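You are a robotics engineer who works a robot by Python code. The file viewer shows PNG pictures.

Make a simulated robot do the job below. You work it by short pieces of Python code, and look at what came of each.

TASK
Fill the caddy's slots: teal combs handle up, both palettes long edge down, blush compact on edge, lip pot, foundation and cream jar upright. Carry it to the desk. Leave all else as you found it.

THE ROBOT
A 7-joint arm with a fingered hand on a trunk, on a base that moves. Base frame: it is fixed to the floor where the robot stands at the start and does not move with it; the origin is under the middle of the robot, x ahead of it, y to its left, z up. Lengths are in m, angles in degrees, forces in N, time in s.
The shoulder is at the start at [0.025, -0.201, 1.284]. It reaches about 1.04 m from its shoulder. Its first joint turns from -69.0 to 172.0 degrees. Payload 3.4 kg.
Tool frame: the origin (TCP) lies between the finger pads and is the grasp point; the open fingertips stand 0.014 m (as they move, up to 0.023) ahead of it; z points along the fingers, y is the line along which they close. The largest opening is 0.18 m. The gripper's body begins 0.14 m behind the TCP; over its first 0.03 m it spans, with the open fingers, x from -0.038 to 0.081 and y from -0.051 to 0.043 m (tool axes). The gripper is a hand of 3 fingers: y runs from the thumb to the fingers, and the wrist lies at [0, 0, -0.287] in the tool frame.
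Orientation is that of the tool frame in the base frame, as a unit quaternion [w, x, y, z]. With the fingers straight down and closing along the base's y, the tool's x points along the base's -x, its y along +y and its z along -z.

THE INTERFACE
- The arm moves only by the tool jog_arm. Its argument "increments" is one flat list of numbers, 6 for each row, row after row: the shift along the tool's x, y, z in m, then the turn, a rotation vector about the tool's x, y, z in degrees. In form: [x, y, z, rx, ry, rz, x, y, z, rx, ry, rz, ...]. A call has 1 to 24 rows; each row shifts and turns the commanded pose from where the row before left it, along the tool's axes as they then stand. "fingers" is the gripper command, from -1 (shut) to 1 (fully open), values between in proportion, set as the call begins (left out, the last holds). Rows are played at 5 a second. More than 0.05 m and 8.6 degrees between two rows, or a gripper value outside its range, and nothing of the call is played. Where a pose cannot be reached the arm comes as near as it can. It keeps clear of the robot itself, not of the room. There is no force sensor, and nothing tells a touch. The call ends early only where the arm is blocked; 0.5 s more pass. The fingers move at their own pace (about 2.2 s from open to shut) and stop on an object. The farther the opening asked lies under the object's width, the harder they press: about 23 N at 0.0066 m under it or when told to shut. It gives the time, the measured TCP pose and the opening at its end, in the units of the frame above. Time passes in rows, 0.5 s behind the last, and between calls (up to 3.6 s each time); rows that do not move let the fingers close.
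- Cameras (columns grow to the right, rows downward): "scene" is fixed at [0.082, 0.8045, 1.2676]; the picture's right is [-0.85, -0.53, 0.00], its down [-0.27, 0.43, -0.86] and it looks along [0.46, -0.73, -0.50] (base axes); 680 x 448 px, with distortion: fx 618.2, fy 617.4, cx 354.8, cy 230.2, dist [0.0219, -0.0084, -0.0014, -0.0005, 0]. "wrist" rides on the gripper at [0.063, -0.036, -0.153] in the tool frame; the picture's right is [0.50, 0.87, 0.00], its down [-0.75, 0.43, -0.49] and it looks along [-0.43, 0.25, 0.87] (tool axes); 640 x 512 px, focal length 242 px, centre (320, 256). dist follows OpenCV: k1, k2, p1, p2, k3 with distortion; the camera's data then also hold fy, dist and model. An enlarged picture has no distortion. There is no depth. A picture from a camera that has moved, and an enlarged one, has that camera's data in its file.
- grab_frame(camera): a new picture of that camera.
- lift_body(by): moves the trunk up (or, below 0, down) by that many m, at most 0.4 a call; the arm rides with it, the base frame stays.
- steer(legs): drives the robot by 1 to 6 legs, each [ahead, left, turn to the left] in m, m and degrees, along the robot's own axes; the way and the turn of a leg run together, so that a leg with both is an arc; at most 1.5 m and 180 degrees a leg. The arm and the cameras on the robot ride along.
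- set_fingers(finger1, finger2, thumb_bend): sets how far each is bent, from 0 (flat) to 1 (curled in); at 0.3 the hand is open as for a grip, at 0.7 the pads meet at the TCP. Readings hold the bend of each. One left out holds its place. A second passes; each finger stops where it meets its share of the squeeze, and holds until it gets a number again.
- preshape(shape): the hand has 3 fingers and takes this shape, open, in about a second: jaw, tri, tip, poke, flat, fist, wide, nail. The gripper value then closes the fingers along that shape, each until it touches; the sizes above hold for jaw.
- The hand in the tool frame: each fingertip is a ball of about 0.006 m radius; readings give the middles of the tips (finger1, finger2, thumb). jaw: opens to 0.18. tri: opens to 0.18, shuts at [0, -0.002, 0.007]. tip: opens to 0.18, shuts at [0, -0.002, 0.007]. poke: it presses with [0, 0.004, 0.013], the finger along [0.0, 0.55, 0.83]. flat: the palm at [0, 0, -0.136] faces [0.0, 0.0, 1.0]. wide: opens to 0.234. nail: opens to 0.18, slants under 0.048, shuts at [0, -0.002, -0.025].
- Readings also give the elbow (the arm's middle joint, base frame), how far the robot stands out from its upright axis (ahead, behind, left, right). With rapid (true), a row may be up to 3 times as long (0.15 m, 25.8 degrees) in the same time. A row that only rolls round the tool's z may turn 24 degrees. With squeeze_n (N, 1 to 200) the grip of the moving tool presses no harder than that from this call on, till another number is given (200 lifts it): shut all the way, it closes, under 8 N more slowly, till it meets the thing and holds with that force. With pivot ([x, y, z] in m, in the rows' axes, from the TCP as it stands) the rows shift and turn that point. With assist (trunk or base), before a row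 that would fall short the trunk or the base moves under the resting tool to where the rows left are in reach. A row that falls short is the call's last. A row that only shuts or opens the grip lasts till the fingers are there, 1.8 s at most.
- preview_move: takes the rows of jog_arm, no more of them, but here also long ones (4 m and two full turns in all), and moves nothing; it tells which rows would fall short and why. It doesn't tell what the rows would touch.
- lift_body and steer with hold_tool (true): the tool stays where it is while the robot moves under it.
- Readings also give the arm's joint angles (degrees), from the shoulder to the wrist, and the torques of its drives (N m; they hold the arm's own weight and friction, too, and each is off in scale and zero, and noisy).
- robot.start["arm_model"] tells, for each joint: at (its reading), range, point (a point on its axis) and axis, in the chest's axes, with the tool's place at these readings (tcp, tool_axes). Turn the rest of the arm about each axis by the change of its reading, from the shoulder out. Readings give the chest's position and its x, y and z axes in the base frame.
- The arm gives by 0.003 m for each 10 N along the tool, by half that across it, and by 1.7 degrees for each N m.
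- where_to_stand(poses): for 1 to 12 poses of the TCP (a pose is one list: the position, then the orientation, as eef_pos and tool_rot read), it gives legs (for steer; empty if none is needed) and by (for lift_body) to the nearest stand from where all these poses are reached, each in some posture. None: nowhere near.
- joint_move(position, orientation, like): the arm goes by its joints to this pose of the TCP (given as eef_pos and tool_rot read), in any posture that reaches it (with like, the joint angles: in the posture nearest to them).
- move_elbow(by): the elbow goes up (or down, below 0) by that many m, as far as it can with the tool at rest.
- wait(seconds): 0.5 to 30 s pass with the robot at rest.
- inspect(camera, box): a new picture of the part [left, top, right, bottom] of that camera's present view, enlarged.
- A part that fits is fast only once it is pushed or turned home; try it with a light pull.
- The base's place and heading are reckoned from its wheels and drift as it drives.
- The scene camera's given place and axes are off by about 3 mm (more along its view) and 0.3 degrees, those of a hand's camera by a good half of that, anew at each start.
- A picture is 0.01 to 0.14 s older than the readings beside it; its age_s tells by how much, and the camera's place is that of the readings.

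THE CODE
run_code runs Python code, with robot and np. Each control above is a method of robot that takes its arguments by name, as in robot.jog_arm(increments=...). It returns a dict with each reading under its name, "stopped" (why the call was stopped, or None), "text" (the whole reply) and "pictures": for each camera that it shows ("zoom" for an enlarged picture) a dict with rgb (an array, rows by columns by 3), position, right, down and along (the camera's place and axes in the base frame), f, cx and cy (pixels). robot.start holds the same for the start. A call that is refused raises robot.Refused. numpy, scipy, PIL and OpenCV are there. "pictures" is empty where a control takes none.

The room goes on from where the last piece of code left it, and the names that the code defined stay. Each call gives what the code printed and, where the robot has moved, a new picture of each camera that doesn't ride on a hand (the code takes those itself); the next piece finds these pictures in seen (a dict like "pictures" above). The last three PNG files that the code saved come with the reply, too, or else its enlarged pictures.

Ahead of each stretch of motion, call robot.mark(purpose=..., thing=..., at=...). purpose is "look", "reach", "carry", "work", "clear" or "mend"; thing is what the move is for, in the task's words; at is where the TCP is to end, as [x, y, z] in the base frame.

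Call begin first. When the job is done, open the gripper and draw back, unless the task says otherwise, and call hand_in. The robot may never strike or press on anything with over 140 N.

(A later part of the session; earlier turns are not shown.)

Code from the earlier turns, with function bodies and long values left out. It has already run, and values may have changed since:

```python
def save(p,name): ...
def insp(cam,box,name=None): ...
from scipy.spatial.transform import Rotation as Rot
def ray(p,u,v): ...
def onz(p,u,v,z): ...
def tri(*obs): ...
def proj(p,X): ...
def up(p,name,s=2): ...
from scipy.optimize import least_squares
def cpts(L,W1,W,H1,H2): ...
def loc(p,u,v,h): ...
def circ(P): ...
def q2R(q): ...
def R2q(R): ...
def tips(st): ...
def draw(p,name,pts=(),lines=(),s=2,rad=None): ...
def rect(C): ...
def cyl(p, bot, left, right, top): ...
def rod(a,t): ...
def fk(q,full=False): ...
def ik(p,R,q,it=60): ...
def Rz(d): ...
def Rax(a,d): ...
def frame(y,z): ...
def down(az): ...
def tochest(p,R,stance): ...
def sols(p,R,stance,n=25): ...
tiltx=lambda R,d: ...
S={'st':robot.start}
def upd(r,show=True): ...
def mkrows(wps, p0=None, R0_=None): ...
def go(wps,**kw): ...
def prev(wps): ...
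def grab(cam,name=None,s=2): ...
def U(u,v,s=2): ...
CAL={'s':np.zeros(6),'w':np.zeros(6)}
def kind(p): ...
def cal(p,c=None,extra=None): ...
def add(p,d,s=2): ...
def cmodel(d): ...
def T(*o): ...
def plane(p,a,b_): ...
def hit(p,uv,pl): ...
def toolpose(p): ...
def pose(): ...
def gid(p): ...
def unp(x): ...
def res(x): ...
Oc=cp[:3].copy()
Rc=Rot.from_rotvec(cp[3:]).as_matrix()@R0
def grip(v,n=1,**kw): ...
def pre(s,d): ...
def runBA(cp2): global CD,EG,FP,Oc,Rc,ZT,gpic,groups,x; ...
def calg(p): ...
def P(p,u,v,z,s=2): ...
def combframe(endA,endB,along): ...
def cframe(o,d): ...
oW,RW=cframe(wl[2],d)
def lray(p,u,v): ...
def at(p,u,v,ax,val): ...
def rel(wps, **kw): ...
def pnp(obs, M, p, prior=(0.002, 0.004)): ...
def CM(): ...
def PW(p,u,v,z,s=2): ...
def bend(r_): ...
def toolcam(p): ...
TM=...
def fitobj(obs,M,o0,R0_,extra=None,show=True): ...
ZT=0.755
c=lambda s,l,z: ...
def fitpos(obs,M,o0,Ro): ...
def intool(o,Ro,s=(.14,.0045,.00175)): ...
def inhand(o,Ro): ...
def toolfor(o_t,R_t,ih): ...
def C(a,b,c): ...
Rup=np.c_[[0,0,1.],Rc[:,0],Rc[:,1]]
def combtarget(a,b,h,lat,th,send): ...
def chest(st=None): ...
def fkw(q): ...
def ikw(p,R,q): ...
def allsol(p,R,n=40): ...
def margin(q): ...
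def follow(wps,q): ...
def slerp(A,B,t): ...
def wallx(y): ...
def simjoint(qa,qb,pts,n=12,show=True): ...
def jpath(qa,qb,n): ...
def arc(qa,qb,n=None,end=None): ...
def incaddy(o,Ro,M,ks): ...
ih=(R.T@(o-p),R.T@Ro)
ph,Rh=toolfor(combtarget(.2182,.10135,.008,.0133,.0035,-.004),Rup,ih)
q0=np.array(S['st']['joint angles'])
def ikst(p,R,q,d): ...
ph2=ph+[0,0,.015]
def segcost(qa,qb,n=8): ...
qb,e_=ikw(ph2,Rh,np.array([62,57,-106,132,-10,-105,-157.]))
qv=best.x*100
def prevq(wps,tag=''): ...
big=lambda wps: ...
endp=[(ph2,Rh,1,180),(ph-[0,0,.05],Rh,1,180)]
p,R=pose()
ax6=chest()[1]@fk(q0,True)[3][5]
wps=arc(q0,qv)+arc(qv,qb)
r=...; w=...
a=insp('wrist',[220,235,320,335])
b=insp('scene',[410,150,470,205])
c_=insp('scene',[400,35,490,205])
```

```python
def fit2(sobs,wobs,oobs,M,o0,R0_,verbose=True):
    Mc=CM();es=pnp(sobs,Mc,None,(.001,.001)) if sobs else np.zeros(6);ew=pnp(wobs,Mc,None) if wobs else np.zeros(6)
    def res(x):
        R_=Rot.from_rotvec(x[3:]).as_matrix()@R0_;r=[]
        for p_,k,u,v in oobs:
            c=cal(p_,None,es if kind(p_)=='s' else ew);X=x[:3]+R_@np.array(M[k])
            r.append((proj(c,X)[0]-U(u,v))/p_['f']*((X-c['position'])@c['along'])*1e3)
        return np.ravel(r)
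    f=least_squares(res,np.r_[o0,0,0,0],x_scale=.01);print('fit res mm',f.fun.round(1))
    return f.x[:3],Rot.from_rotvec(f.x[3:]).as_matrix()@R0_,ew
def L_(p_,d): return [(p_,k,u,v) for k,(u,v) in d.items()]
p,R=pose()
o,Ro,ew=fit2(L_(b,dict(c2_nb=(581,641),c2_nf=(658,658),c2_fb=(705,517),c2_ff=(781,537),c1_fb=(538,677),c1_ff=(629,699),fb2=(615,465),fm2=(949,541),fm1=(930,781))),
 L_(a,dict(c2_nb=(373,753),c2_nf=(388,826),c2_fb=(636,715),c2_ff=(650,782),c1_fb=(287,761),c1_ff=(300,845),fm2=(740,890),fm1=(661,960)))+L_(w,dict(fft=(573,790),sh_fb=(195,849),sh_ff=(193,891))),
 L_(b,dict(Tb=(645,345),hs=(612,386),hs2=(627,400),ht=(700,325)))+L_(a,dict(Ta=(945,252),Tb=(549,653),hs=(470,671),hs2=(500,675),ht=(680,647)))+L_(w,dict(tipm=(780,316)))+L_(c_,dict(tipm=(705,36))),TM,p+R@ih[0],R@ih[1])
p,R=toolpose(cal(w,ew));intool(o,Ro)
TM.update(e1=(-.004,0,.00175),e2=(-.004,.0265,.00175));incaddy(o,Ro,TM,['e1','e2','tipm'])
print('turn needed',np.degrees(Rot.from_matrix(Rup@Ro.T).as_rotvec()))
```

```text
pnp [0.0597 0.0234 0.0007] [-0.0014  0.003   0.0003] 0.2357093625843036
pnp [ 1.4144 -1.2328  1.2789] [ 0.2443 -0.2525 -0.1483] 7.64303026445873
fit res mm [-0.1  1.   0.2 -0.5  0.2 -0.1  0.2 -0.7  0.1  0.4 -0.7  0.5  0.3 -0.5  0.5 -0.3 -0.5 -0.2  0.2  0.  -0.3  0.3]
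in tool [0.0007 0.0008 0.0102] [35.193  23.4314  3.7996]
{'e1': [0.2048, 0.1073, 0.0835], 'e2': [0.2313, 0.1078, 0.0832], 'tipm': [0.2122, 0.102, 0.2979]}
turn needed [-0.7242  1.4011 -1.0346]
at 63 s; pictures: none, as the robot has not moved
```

```python
o,Ro,ew=fit2(L_(b,dict(c2_nb=(581,641),c2_nf=(658,658),c2_fb=(705,517),c2_ff=(781,537),c1_fb=(538,677),c1_ff=(629,699),fb2=(615,465),fm2=(949,541),fm1=(930,781))),
 L_(a,dict(c2_nb=(373,753),c2_nf=(388,826),c2_fb=(636,715),c2_ff=(650,782),c1_fb=(287,761),c1_ff=(300,845),fm2=(740,890),fm1=(661,960)))+L_(w,dict(fft=(573,790))),
 L_(b,dict(Tb=(645,345),hs=(612,386),hs2=(627,400),ht=(700,325)))+L_(a,dict(Ta=(945,252),Tb=(549,653),hs=(470,671),hs2=(500,675),ht=(680,647)))+L_(w,dict(tipm=(780,316)))+L_(c_,dict(tipm=(705,36))),TM,o,Ro)
incaddy(o,Ro,TM,['e1','e2','tipm'])
def shiftto(o,Ro,o_t,R_t):
    # tool pose (in the frame of pose()) that takes the held thing from its measured pose to the wanted one
    p,R=pose();D=R_t@Ro.T;return p+(o_t+D@(p-o)-p),D@R
ot=combtarget(.2182,.10135,.004,.0133,.0035,-.004)
pt,Rt=shiftto(o,Ro,ot,Rup);print(pt-pose()[0])
prevq([(pt+[0,0,.008],Rt,.008),(pt,Rt,.006),(pt-[0,0,.05],Rt,.02)])
r=go([(pt+[0,0,.008],Rt,.008),(pt,Rt,.004)]);print(r['fingertips'])
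a=insp('wrist',[220,235,320,335]);up(a,'a.png')
b=insp('scene',[410,150,470,205]);up(b,'b.png')
```

```text
pnp [0.0597 0.0234 0.0007] [-0.0014  0.003   0.0003] 0.2357093625843036
pnp [ 0.0125 -0.9278  1.856 ] [ 0.2296 -0.0001 -0.0036] 1.2179055800733105
fit res mm [-0.1  1.   0.2 -0.4  0.2 -0.   0.3 -0.7  0.1  0.4 -0.7  0.5  0.2 -0.5  0.5 -0.3 -0.4 -0.2  0.5 -0.4 -0.2  0.7]
{'e1': [0.2047, 0.1073, 0.0835], 'e2': [0.2312, 0.1077, 0.0833], 'tipm': [0.2108, 0.1013, 0.2978]}
[-0.0018  0.0006 -0.0195]
 7 rows: every row is in reach
t 64.8 stop None pos [0.4458, -0.0512, 0.9686] w 0.0012 bend [0.67, 0.68, 0.71] q [36.4, 53.0, -77.7, 129.8, -19.3, -103.5, -172.6]
  err mm [-0.2289  0.5228 -0.7985] deg [0.2487 0.1296 0.2383]
[[0.0079, 0.0093, 0.0125], [-0.0067, 0.0067, 0.0104], [0.0, -0.0045, 0.007]]
at 65 s; pictures: scene, a.png, b.png
```

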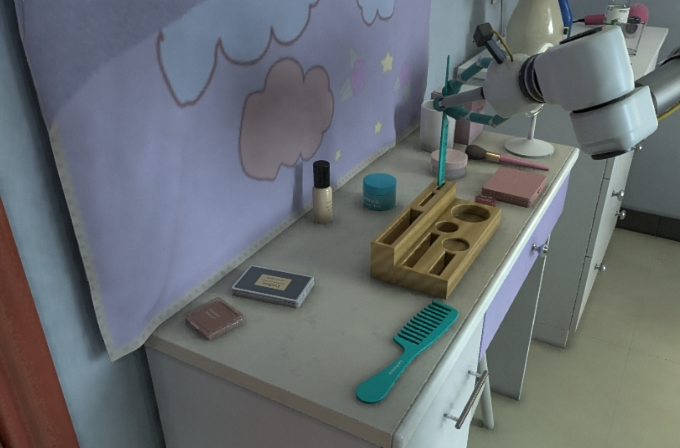

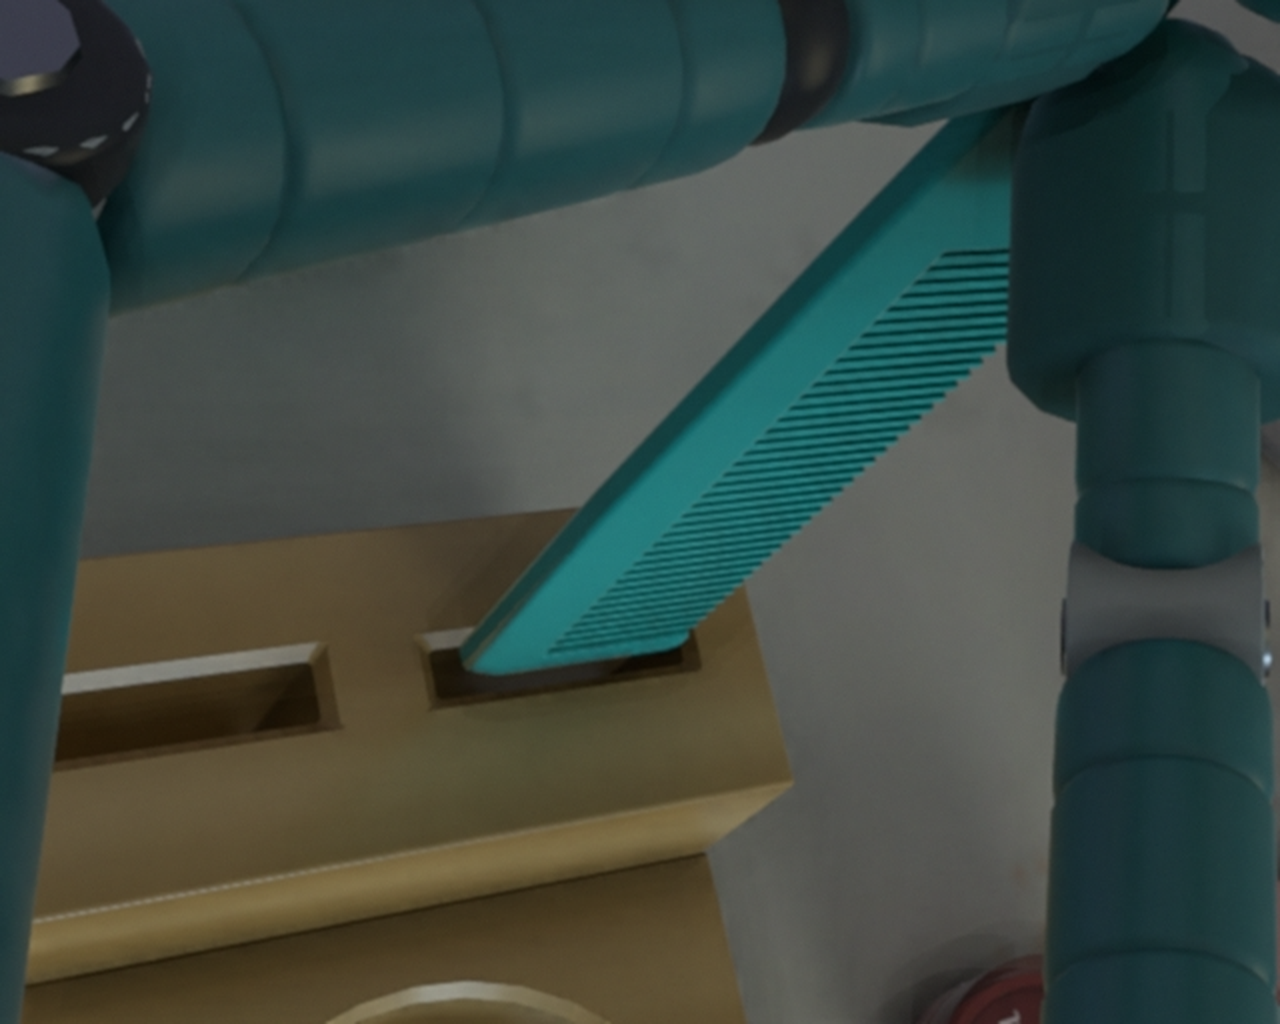

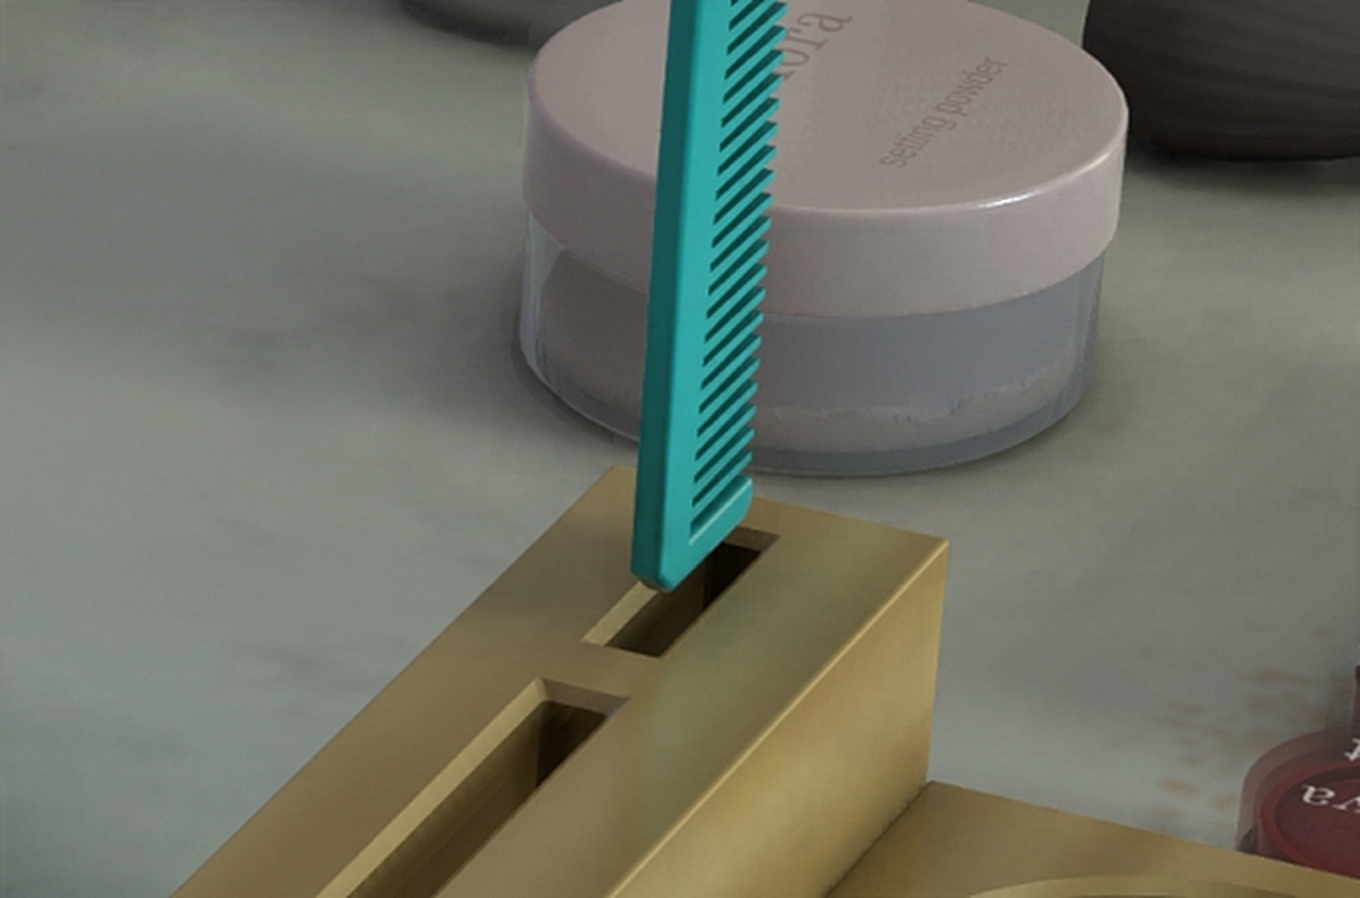

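```python
o,Ro,ew=fit2(L_(b,dict(c2_nb=(581,641),c2_nf=(658,658),c2_ff=(781,537),c1_fb=(538,677),c1_ff=(629,699),fb2=(615,465),fm2=(949,541),fm1=(930,781))),
 L_(a,dict(c2_nb=(414,634),c2_nf=(431,711),c2_ff=(701,669),c1_fb=(326,641),c1_ff=(343,728),fm2=(793,782),fm1=(707,853))),
 L_(b,dict(Tb=(690,536),hs=(658,577),hs2=(672,591),ht=(745,516)))+L_(a,dict(Ta=(944,252),Tb=(549,653),hs=(470,670),hs2=(500,675),ht=(680,647))),TM,ot,Rup)
incaddy(o,Ro,TM,['e1','e2','tipm'])
em=Rc.T@(o+Ro@np.array([-.004,.0133,.00175])-Oc);err=np.array([.2182,.10135,em[2]])-em;print(err)
if np.abs(err).max()<.003:
    dl=Rc@err
    r=rel([(dl+[0,0,-.001],None,.002),(dl+[0,0,-.012],None,.003),(dl+[0,0,-.036],None,.006)]);print(r['fingertips'],r['joint torques'])
    a=insp('wrist',[220,215,340,335]);up(a,'a.png')
    b=insp('scene',[400,60,490,205]);up(b,'b.png')
```

```text
pnp [ 0.0585  0.0118 -0.0015] [-0.0006  0.003   0.0002] 0.23424318406120426
pnp [ 0.8334 -1.3467  1.097 ] [0.1745 0.0264 0.0385] 1.2277639532803646
fit res mm [-0.1  1.1  0.1 -0.3  0.3  0.1  0.5 -0.8  0.1 -0.  -0.7  0.4  0.3 -0.4  0.5 -0.3 -0.5 -0.3]
{'e1': [0.2041, 0.1006, 0.0637], 'e2': [0.2306, 0.1008, 0.0635], 'tipm': [0.2105, 0.1022, 0.2781]}
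[0.0008 0.0007 0.    ]
t 67.7 stop None pos [0.4466, -0.0508, 0.9307] w 0.0012 bend [0.67, 0.68, 0.71] q [34.2, 52.3, -79.4, 125.4, -21.8, -100.4, -169.4]
  err mm [ 0.046   1.7879 -0.2459] deg [-0.0793  0.0574 -0.0752]
[[0.0079, 0.0093, 0.0125], [-0.0067, 0.0067, 0.0104], [0.0, -0.0045, 0.007]] [12.05, 7.56, 6.71, 6.08, -1.16, -0.08, 0.06]
at 68 s; pictures: scene, a.png, b.png
```

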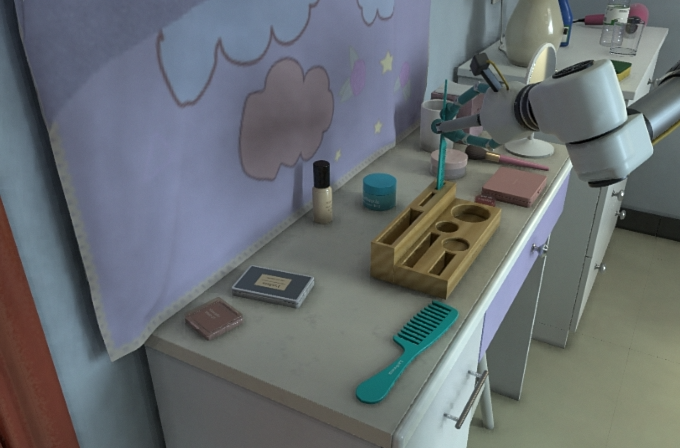

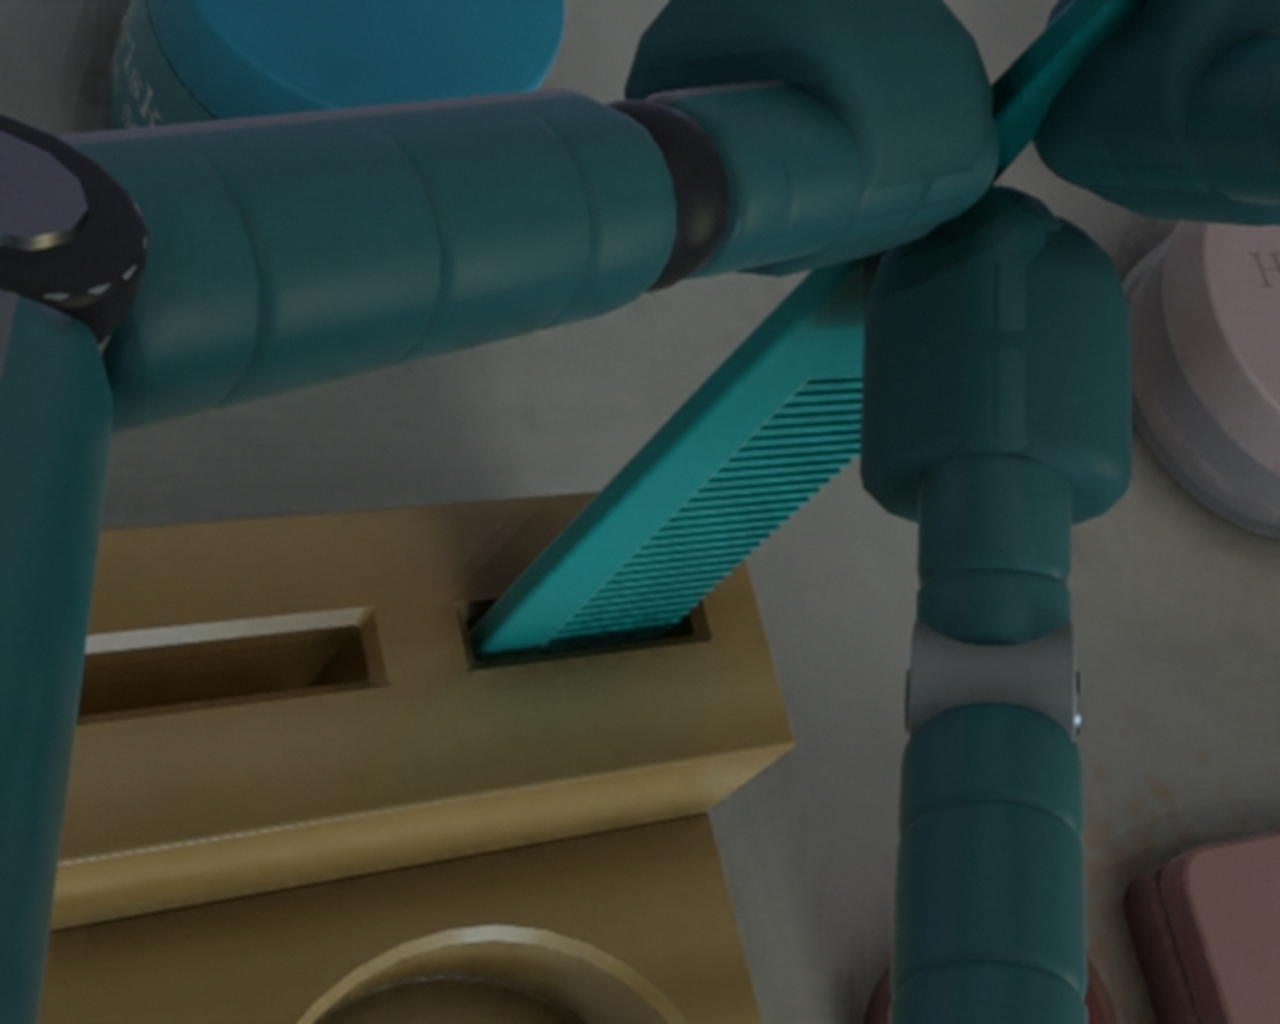

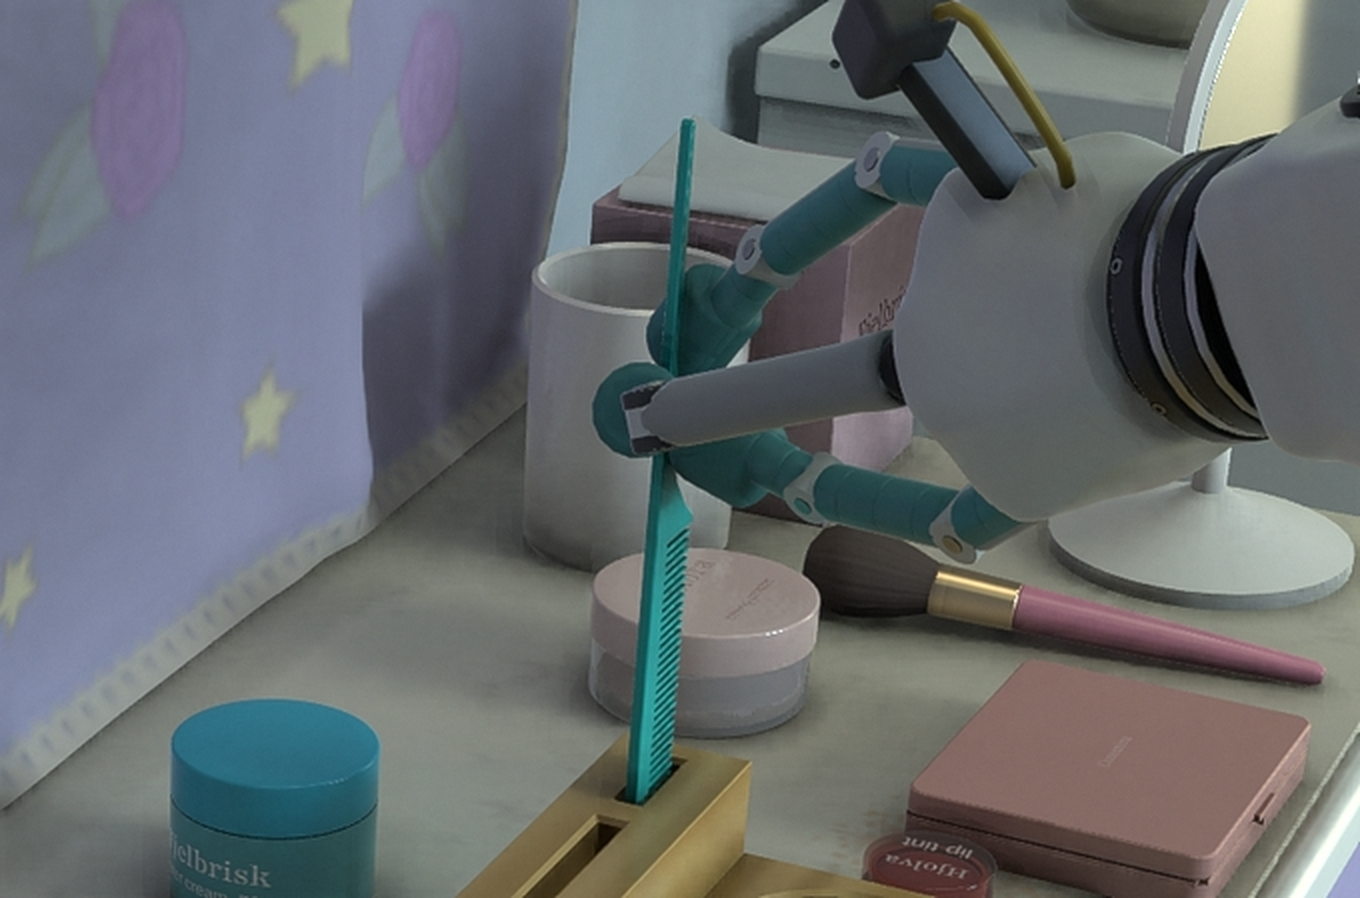

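```python
r=rel([([0,0,-.012],None,.004)]);print(r['joint torques'])
b=insp('scene',[400,60,490,205]);up(b,'a.png')
p,R=pose()
robot.mark(purpose='clear',thing='tail comb',at=(p-R[:,2]*.07).tolist())
r=upd(robot.set_fingers(finger1=.64,finger2=.64,thumb_bend=.62));print(r['fingertips'])
b=insp('scene',[400,60,490,205]);up(b,'b.png')
a=insp('wrist',[220,180,400,335]);up(a,'c.png')
```

```text
t 68.9 stop None pos [0.4458, -0.0515, 0.9194] w 0.0013 bend [0.67, 0.68, 0.71] q [33.5, 52.1, -79.9, 124.1, -22.6, -99.5, -168.4]
  err mm [-1.4802 -2.3501  0.3771] deg [0.0694 0.0062 0.0802]
[11.9, 6.59, 6.5, 5.68, -1.11, -0.23, 0.1]
t 70.4 stop None pos [0.4461, -0.0513, 0.9189] w 0.0236 bend [0.64, 0.64, 0.62] q [34.6, 52.2, -81.1, 124.1, -22.1, -99.8, -167.8]
[[0.0168, 0.0102, 0.0069], [-0.0181, 0.0107, 0.0088], [0.0008, -0.0233, 0.0066]]
at 70 s; pictures: scene, a.png, b.png, c.png
```

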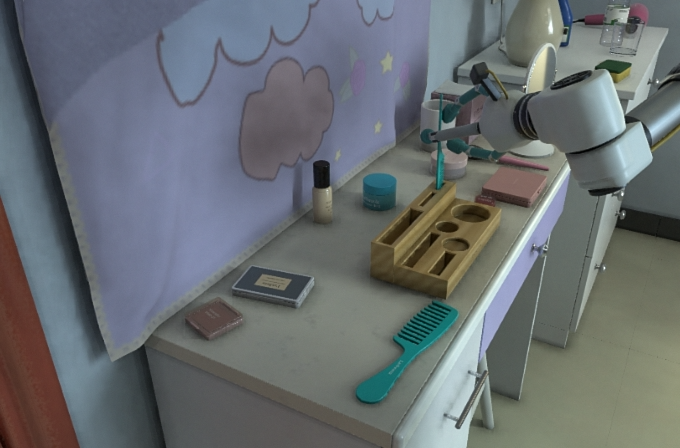

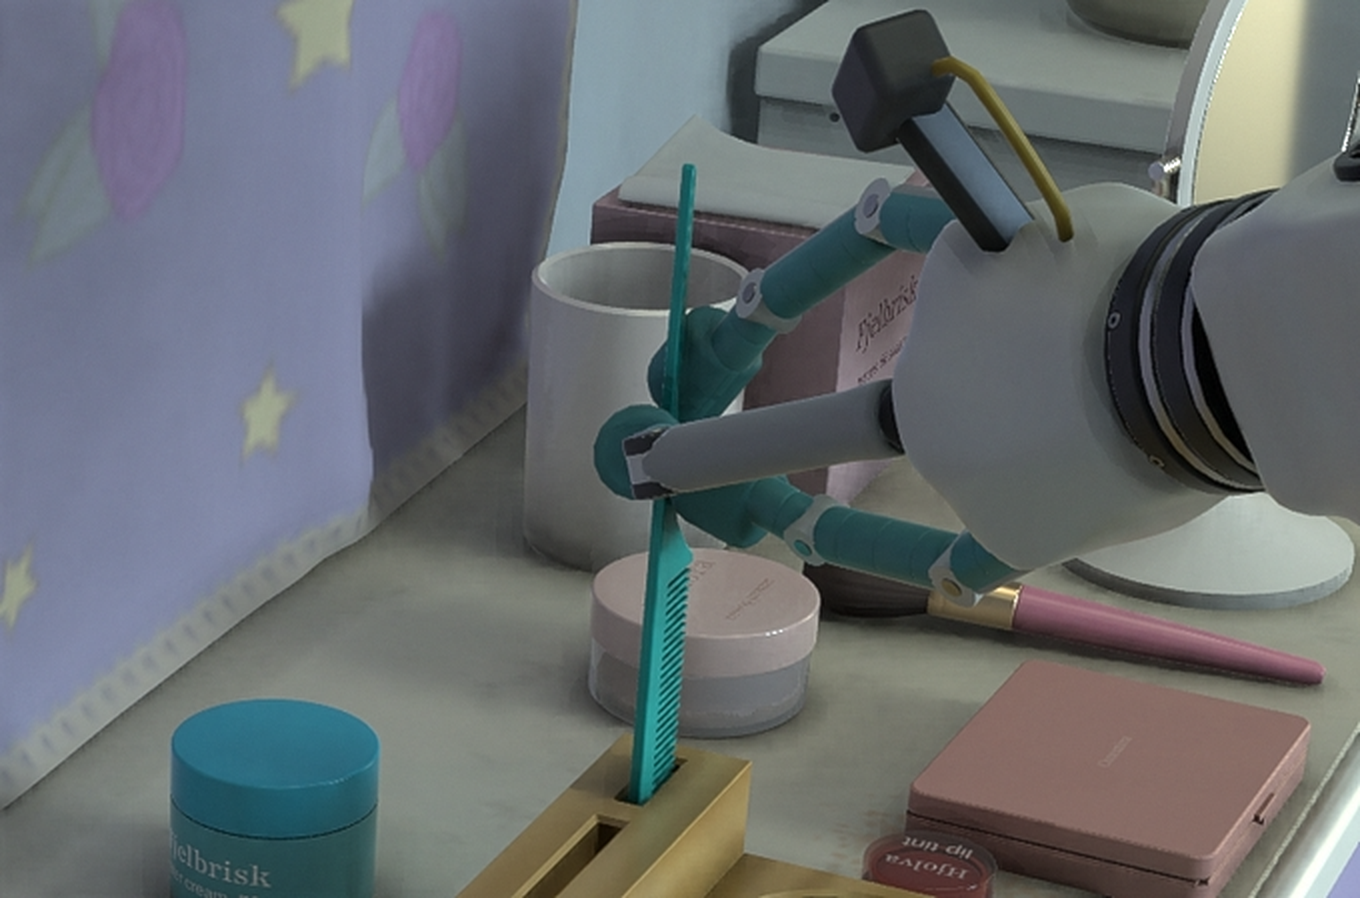

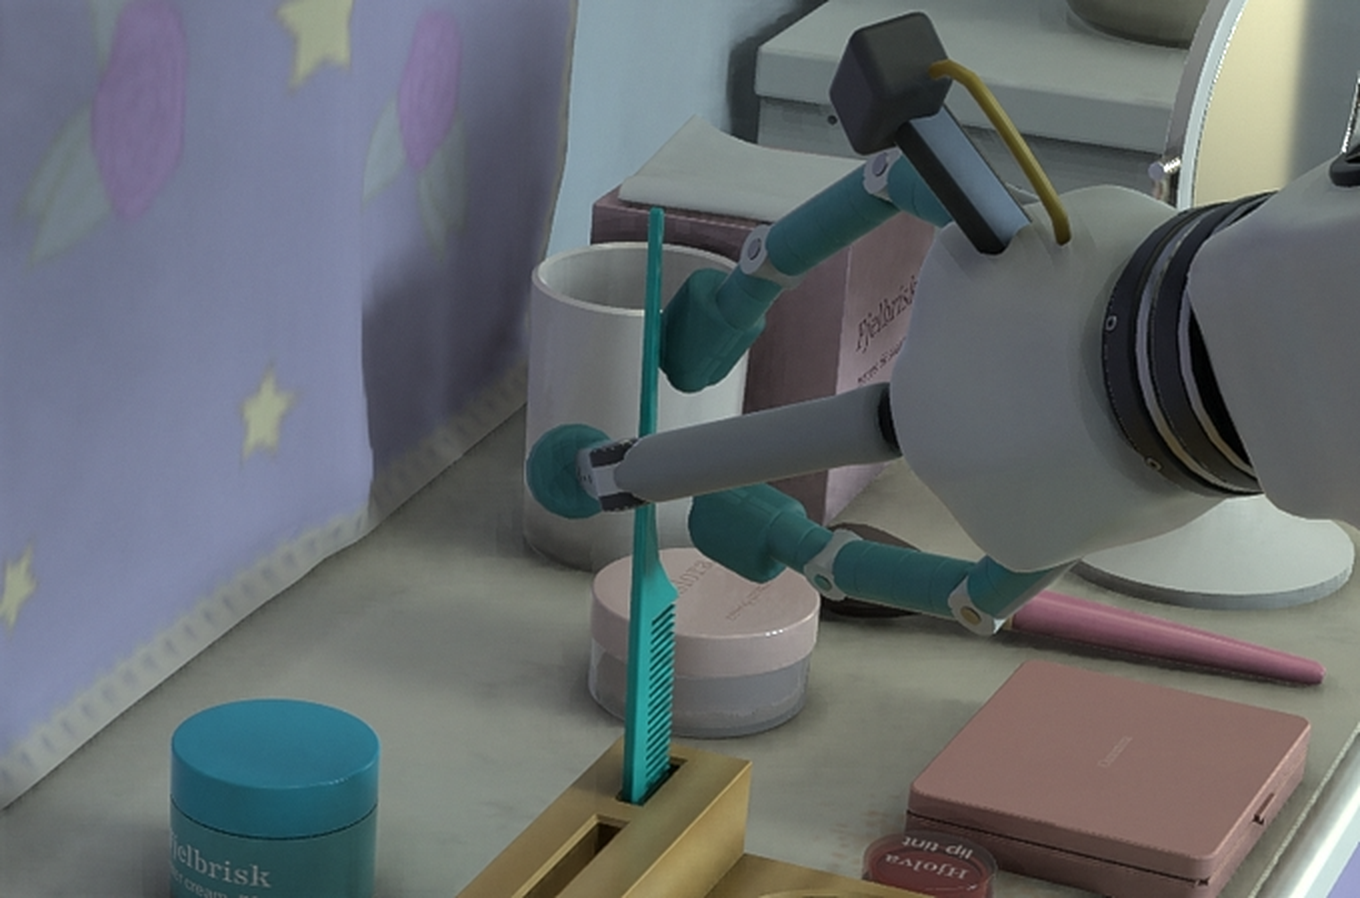

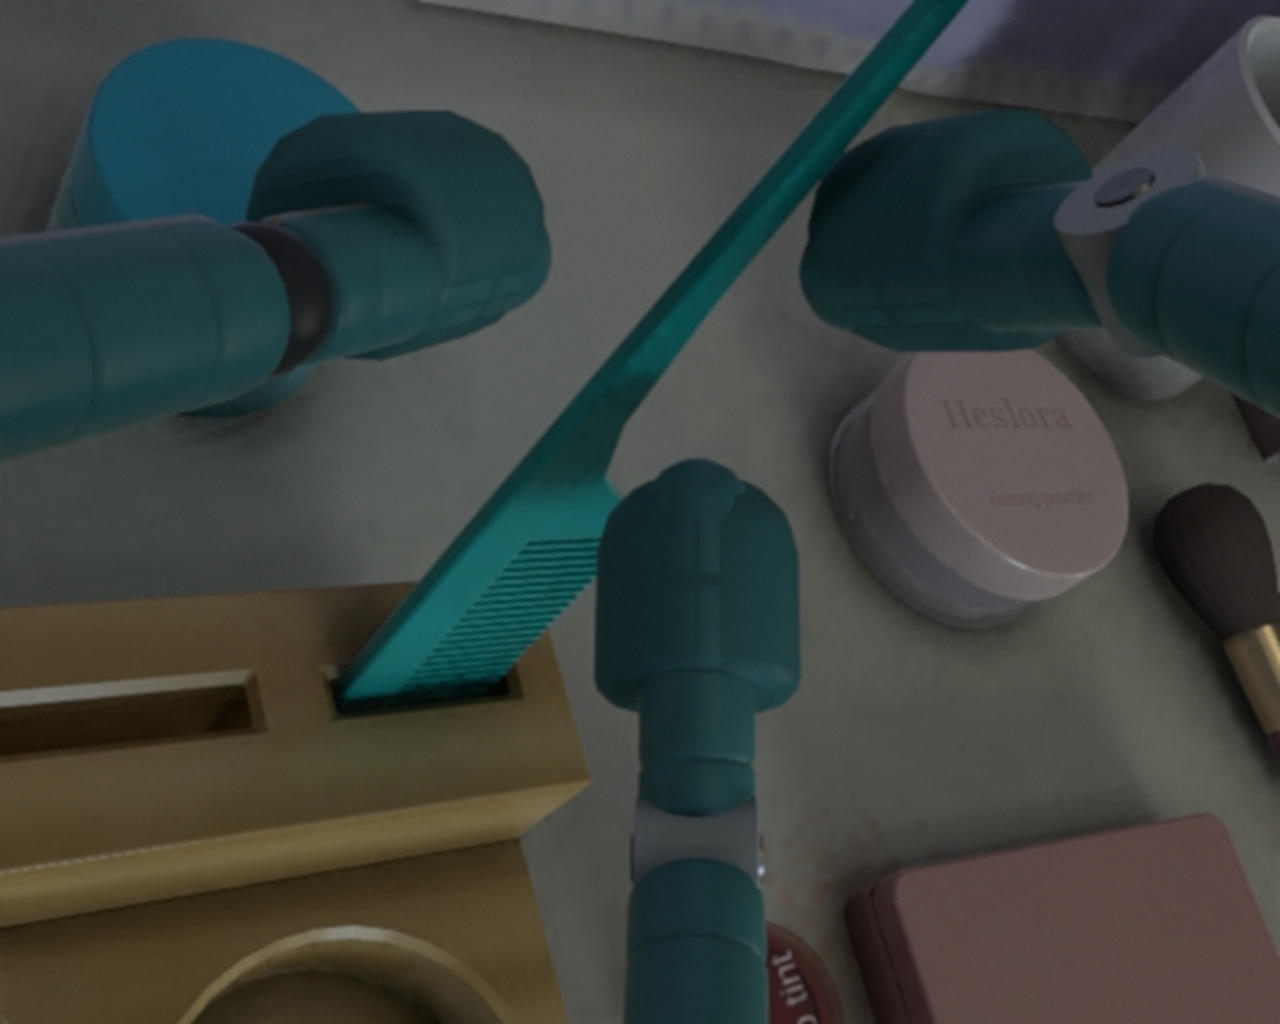

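```python
ps=grab('scene','s0.png'); pw=grab('wrist','w0.png')
p,R=pose(); print(p,R)
print(CAL)
print(RW,oW)
```

```text
[ 0.4455 -0.052   0.9192] [[ 0.3802 -0.5016  0.7771]
 [-0.1596 -0.8632 -0.479 ]
 [ 0.911   0.0581 -0.4082]]
{'s': array([ 0.0052,  0.0007, -0.0046,  0.0083, -0.0026, -0.0034]), 'w': array([ 0.0006,  0.0007,  0.002 ,  0.0016,  0.0022, -0.0016])}
[[ 0.0908  0.9959  0.    ]
 [ 0.9959 -0.0908  0.    ]
 [ 0.      0.     -1.    ]] [0.3536 0.1599 0.76  ]
at 70 s; pictures: s0.png, w0.png
```

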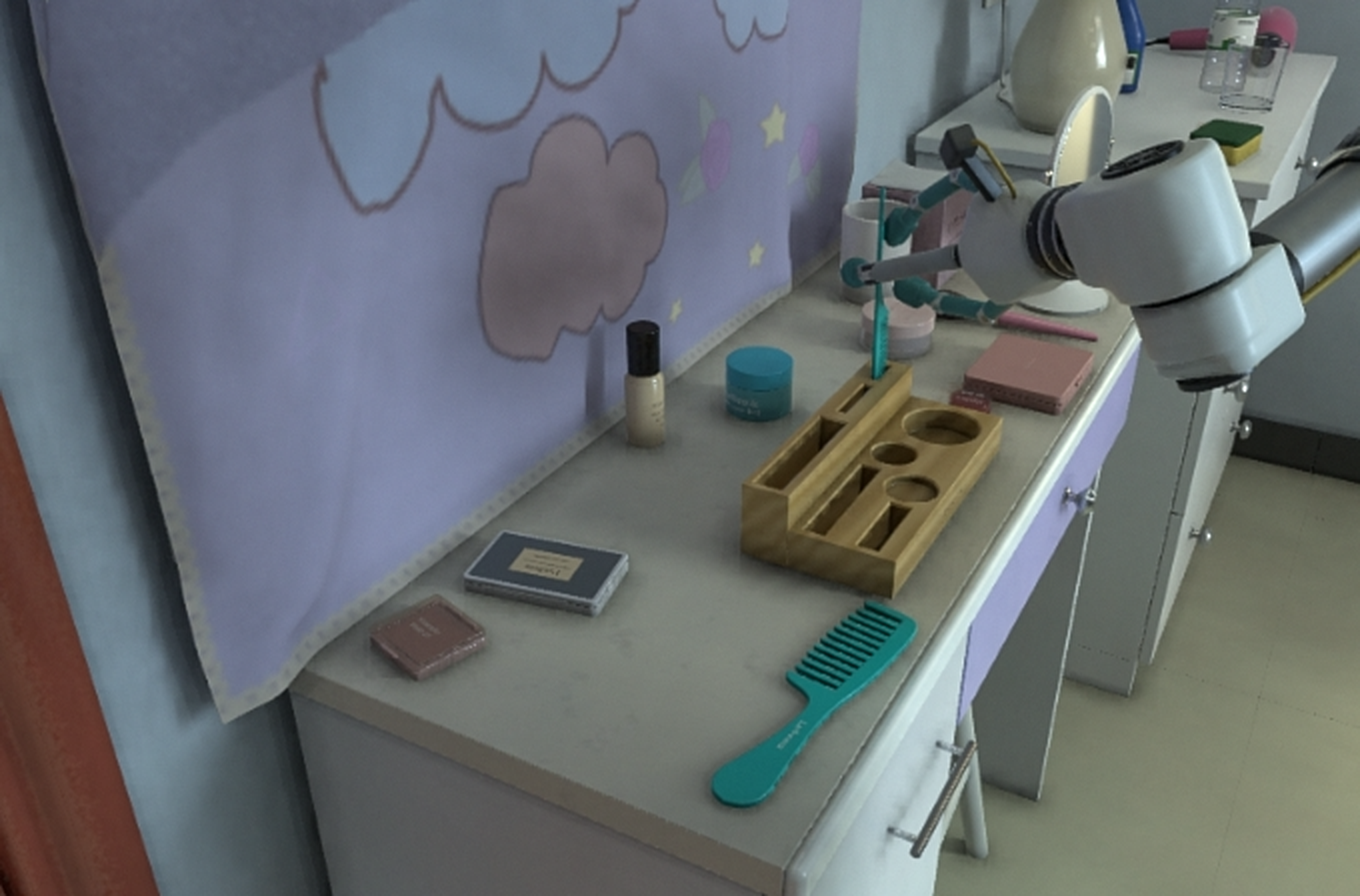

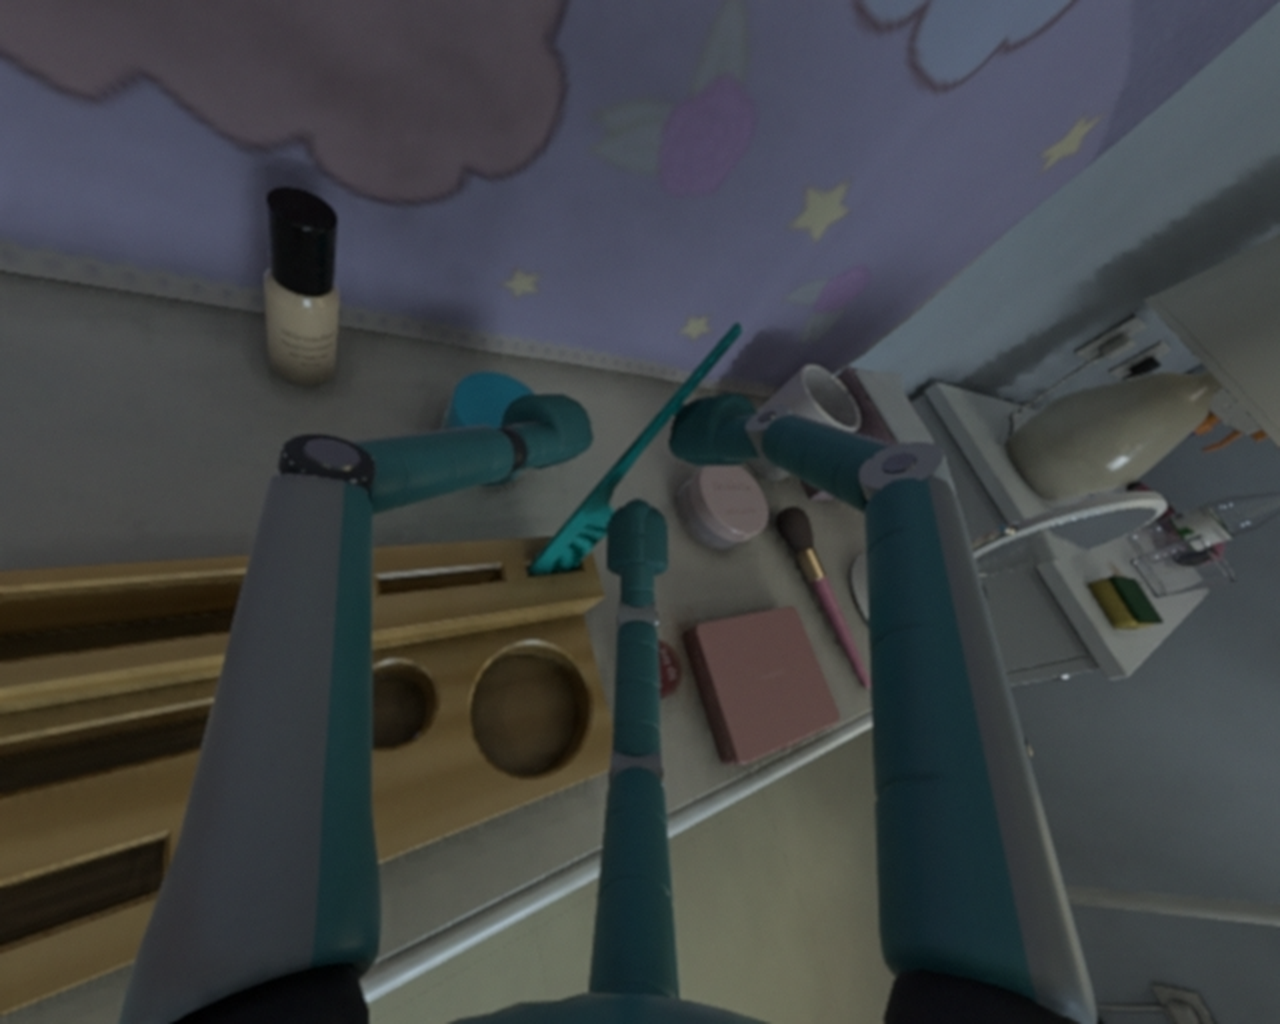

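```python
def W(s,l,z=0): return oW+RW@np.array([s,l,z])
pg=W(.193,-.0335); pg[2]=.76
Rg=down(84.8-180)
print(pg)
np.set_printoptions(precision=3,suppress=True,linewidth=160)
def show(p,R,n=40):
    sols=allsol(p,R,n)
    out=[]
    for s in sols:
        q=s if not isinstance(s,tuple) else s[0]
        out.append(q)
    out=sorted(out,key=lambda q:-margin(q))
    for q in out[:12]: print(np.round(q), round(margin(q)))
    return out
s1=show(pg,Rg)
Rins=frame(np.array([0,0,-1.]),Rc[:,1])
pins=C(.163,.101,.0597+.02+.193)+Rins[:,2]*.0246
print(pins,Rins)
s2=show(pins,Rins)
```

```text
[0.3377 0.3552 0.76  ]
[  59.   10.  -81.   81. -122.   87.  -15.] 28
[  55.   10.  -76.   81. -126.   91.  -17.] 24
[  54.    9.  -75.   82. -127.   91.  -18.] 24
[  52.    9.  -73.   82. -129.   93.  -19.] 22
[  90.   -0. -128.   79.  -83.   53.   -7.] 19
[  95.   -2. -133.  102.   85.  -47. -160.] 12
[  91.    2. -128.  102.   81.  -53. -161.] 11
[  34.    2.  -48.   86. -154.  107.  -35.] 8
[  78.    8. -114.  102.   71.  -69. -165.] 7
[  98.   -7. -141.   80.  -68.   42.  -11.] 6
[  34.    3.  -64.   97.   32. -108.  166.] 6
[  73.   10. -108.  101.   68.  -74. -167.] 5
[ 0.477 -0.009  1.03 ] [[ 0.06   0.     0.998]
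 [-0.998  0.     0.06 ]
 [ 0.    -1.     0.   ]]
[ -5.  57. -33. 121. -61. -42. -74.] 23
[  3.  63. -44. 121. -61. -48. -68.] 23
[ -5.  57. -33. 121. -61. -42. -74.] 23
[ 10.  66. -52. 121. -61. -51. -65.] 23
[  56.   72. -106.  121.  -58.  -65.  -53.] 23
[  64.   71. -115.  121.  -57.  -67.  -51.] 23
[ -11.   -6.   22.  121. -121.   32.  -56.] 17
[ -16.   17.   13.  125. -148.   21.  -10.] 16
[ -16.   20.   12.  126. -152.   21.   -4.] 12
[-12.  -7.   6. 134.  19. -33. 158.] 10
[ 26.  72. -57. 137. 142.  59.  98.] 7
[-13.  -3.   3. 133.  13. -30. 166.] 6
at 70 s; pictures: none, as the robot has not moved
```

```python
pz=insp('scene',[340,330,430,415],'z0.png')
print(pz['rgb'].shape)
q0=np.array(S['st']['joint angles'])
p0,R0_=pose()
pa=p0-0.07*R0_[:,2]
r=ikw(pa,R0_,q0); print(r)
for phi in (-95,-105,-115):
    print(phi)
    ph=pg.copy(); ph[2]=.77
    for qs in ([78,8,-114,102,71,-69,-165],[60,14,-95,100,55,-85,-165],[45,14,-75,100,40,-95,-165],[90,2,-128,102,81,-53,-161]):
        print(ikw(ph,down(phi),np.array(qs,float)))
```

```text
(449, 680, 3)
(array([  32.818,   49.515,  -83.539,  132.483,  -26.221, -110.596, -170.362]), 0)
-95
(array([  79.176,    8.805, -112.966,  102.699,   72.061,  -69.395, -165.19 ]), 0)
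(array([  63.18 ,   11.686,  -95.655,  101.842,   60.868,  -85.476, -172.   ]), 0)
(array([  63.228,   11.675,  -95.706,  101.833,   60.915,  -85.424, -172.   ]), 0)
(array([  91.985,    2.061, -127.176,  103.118,   81.443,  -53.974, -161.275]), 0)
-105
(array([  78.245,    9.125, -111.947,  102.657,   71.421,  -70.41 , -155.532]), 0)
(array([  60.661,   11.637,  -92.945,  101.641,   58.999,  -87.782, -163.327]), 0)
(array([  46.931,    9.093,  -78.144,  100.271,   47.261,  -99.569, -172.   ]), 0)
(array([  91.508,    2.398, -126.637,  103.105,   81.061,  -54.606, -151.391]), 0)
-115
(array([  77.308,    9.427, -110.926,  102.613,   70.779,  -71.419, -145.883]), 0)
(array([  59.153,   11.551,  -91.322,  101.518,   57.843,  -89.146, -154.144]), 0)
(array([  44.817,    8.317,  -75.842,   99.969,   45.139, -101.248, -163.66 ]), 0)
(array([  91.029,    2.73 , -126.096,  103.091,   80.68 ,  -55.236, -141.51 ]), 0)
at 70 s; pictures: z0.png
```

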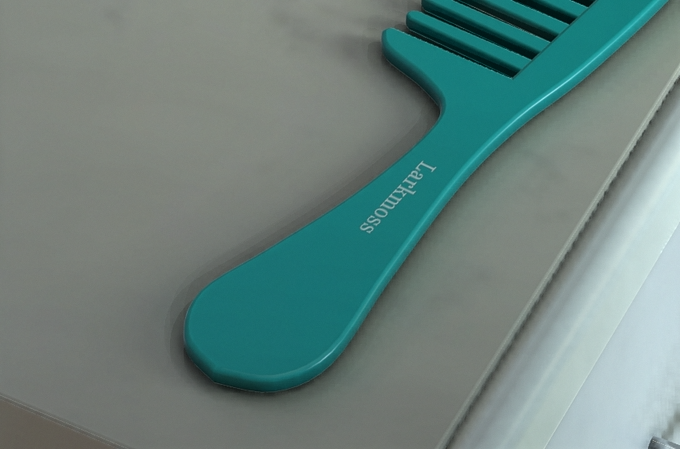

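```python
import cv2
im=pz['rgb'].astype(int)
m=((im[...,1]-im[...,0])>25).astype(np.uint8)
m=cv2.morphologyEx(m,cv2.MORPH_CLOSE,np.ones((5,5),np.uint8))
cs,_=cv2.findContours(m,cv2.RETR_EXTERNAL,cv2.CHAIN_APPROX_NONE)
c=max(cs,key=len)[:,0,:]
print(list(pz.keys()))
pts=np.array([onz(pz,u,v,ZT+.0023) for u,v in c[::6]])
loc=(pts-oW)@RW
sel=loc[loc[:,0]>.165]
print(np.round(sel[:,:2]*1000,1).tolist())
```

```text
['position', 'right', 'down', 'along', 'f', 'cx', 'cy', 'age_s', 'rgb']
[[165.5, -22.9], [167.1, -22.4], [168.9, -22.0], [170.8, -21.7], [172.3, -21.2], [174.2, -20.9], [176.0, -20.6], [177.6, -20.0], [179.4, -19.7], [181.2, -19.4], [182.7, -18.9], [184.5, -18.6], [186.1, -18.1], [187.6, -17.6], [189.4, -17.3], [190.9, -16.8], [192.7, -16.5], [194.5, -16.2], [196.2, -15.8], [198.2, -15.7], [200.1, -15.8], [202.2, -16.0], [204.0, -16.5], [205.8, -17.1], [207.5, -17.8], [208.9, -18.9], [210.4, -19.8], [211.8, -20.9], [213.1, -22.1], [214.2, -23.5], [215.3, -24.9], [216.2, -26.6], [216.8, -28.1], [217.4, -30.2], [217.8, -32.0], [218.1, -33.9], [217.8, -35.2], [217.5, -36.5], [217.0, -37.7], [216.4, -38.9], [215.9, -40.0], [215.6, -41.4], [214.8, -42.4], [214.3, -43.5], [213.5, -44.5], [212.8, -45.5], [211.8, -46.4], [210.8, -47.2], [209.6, -47.9], [208.3, -48.5], [207.1, -49.2], [205.4, -49.6], [204.0, -50.1], [202.3, -50.4], [200.4, -50.6], [198.2, -50.6], [196.1, -50.5], [194.1, -50.3], [192.1, -50.0], [190.2, -49.7], [188.2, -49.4], [186.2, -49.1], [184.3, -48.8], [182.4, -48.3], [180.4, -47.9], [178.4, -47.6], [176.4, -47.3], [174.4, -47.0], [172.2, -46.8], [170.2, -46.5], [168.1, -46.1], [166.0, -46.0]]
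at 70 s; pictures: none, as the robot has not moved
```

```python
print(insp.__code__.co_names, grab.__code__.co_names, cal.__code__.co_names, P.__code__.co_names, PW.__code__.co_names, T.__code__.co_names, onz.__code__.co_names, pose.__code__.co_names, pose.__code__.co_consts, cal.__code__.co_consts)
print(pz['position'],ps['position'])
pzc=cal(pz,'s'); print(pzc['position'])
pts=np.array([onz(pzc,u,v,ZT+.0023) for u,v in c[::6]])
loc=(pts-oW)@RW
sel=loc[loc[:,0]>.165]
print(np.round(sel[:,:2]*1000,1).tolist())
```

```text
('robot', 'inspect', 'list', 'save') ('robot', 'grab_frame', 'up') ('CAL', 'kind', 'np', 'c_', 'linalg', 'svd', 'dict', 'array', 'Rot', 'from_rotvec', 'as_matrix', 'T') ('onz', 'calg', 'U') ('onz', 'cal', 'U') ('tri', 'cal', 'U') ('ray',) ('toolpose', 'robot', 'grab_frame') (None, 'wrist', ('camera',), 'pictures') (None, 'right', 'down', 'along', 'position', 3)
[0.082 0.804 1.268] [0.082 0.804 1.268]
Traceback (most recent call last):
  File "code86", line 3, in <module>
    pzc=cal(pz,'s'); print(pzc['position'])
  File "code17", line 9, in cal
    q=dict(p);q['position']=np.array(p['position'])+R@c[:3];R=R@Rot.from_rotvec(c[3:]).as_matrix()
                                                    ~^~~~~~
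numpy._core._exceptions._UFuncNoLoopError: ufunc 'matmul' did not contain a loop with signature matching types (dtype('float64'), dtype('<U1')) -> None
at 70 s; pictures: none, as the robot has not moved
```

```python
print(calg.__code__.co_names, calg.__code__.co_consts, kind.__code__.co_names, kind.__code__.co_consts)
pzc=cal(pz); print(pzc['position']*1000, np.array(calg(pz)['position'])*1000)
pts=np.array([onz(pzc,u,v,ZT+.0023) for u,v in c[::6]])
loc=(pts-oW)@RW
sel=loc[loc[:,0]>.165]
print(np.round(sel[:,:2]*1000,1).tolist())
```

```text
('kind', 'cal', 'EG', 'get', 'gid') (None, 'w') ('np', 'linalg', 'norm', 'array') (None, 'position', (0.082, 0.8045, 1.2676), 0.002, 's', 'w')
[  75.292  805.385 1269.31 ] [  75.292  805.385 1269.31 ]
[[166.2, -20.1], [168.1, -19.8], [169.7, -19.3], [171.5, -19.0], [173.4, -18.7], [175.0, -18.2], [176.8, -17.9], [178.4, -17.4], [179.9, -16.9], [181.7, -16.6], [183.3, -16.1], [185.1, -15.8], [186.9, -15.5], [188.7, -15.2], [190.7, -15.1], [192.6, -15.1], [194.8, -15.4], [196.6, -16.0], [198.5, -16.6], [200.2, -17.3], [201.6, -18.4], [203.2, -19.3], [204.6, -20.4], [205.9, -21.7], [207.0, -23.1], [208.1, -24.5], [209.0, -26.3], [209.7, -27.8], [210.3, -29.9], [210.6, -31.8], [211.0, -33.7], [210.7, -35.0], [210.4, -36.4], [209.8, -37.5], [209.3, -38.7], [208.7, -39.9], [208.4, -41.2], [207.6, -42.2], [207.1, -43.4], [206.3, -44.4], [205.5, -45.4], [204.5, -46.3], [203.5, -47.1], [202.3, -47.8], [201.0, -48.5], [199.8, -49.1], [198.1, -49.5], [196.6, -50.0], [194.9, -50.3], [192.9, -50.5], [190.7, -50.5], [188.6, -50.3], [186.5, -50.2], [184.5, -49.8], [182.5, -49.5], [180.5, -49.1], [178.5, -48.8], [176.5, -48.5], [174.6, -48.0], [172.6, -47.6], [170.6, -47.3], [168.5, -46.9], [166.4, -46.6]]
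at 70 s; pictures: none, as the robot has not moved
```

```python
pg=W(.191,-.033)
ph=pg.copy(); ph[2]=.756
Rg=down(-100)
qb=ikw(ph,Rg,np.array([85,6,-120,103,77,-62,-158.]))[0]; print(qb)
qa=ikw(pa,R0_,q0)[0]
wp=arc(qa,qb)
for w in wp: print(w[0], w[1][:,2], w[2:] )
prevq([(pa,R0_,.02,8)],'withdraw')
```

```text
[  84.284    5.848 -120.871  101.762   75.45   -61.237 -158.257]
[ 0.398 -0.002  0.934] [ 0.775 -0.446 -0.448] (0.05, 8.6)
[0.408 0.032 0.908] [ 0.763 -0.378 -0.524] (0.05, 8.6)
[0.415 0.069 0.883] [ 0.74  -0.309 -0.598] (0.05, 8.6)
[0.419 0.106 0.86 ] [ 0.705 -0.239 -0.668] (0.05, 8.6)
[0.419 0.144 0.837] [ 0.657 -0.171 -0.734] (0.05, 8.6)
[0.415 0.183 0.816] [ 0.595 -0.107 -0.797] (0.05, 8.6)
[0.406 0.222 0.797] [ 0.516 -0.05  -0.855] (0.05, 8.6)
[0.393 0.261 0.779] [ 0.417 -0.005 -0.909] (0.05, 8.6)
[0.375 0.296 0.764] [ 0.298  0.022 -0.954] (0.05, 8.6)
[0.355 0.325 0.754] [ 0.169  0.025 -0.985] (0.05, 8.6)
[0.341 0.346 0.753] [ 0.048  0.009 -0.999] (0.05, 8.6)
[0.338 0.353 0.756] [ 0.  0. -1.] (0.05, 8.6)
withdraw 4 rows: every row is in reach
at 70 s; pictures: scene
```

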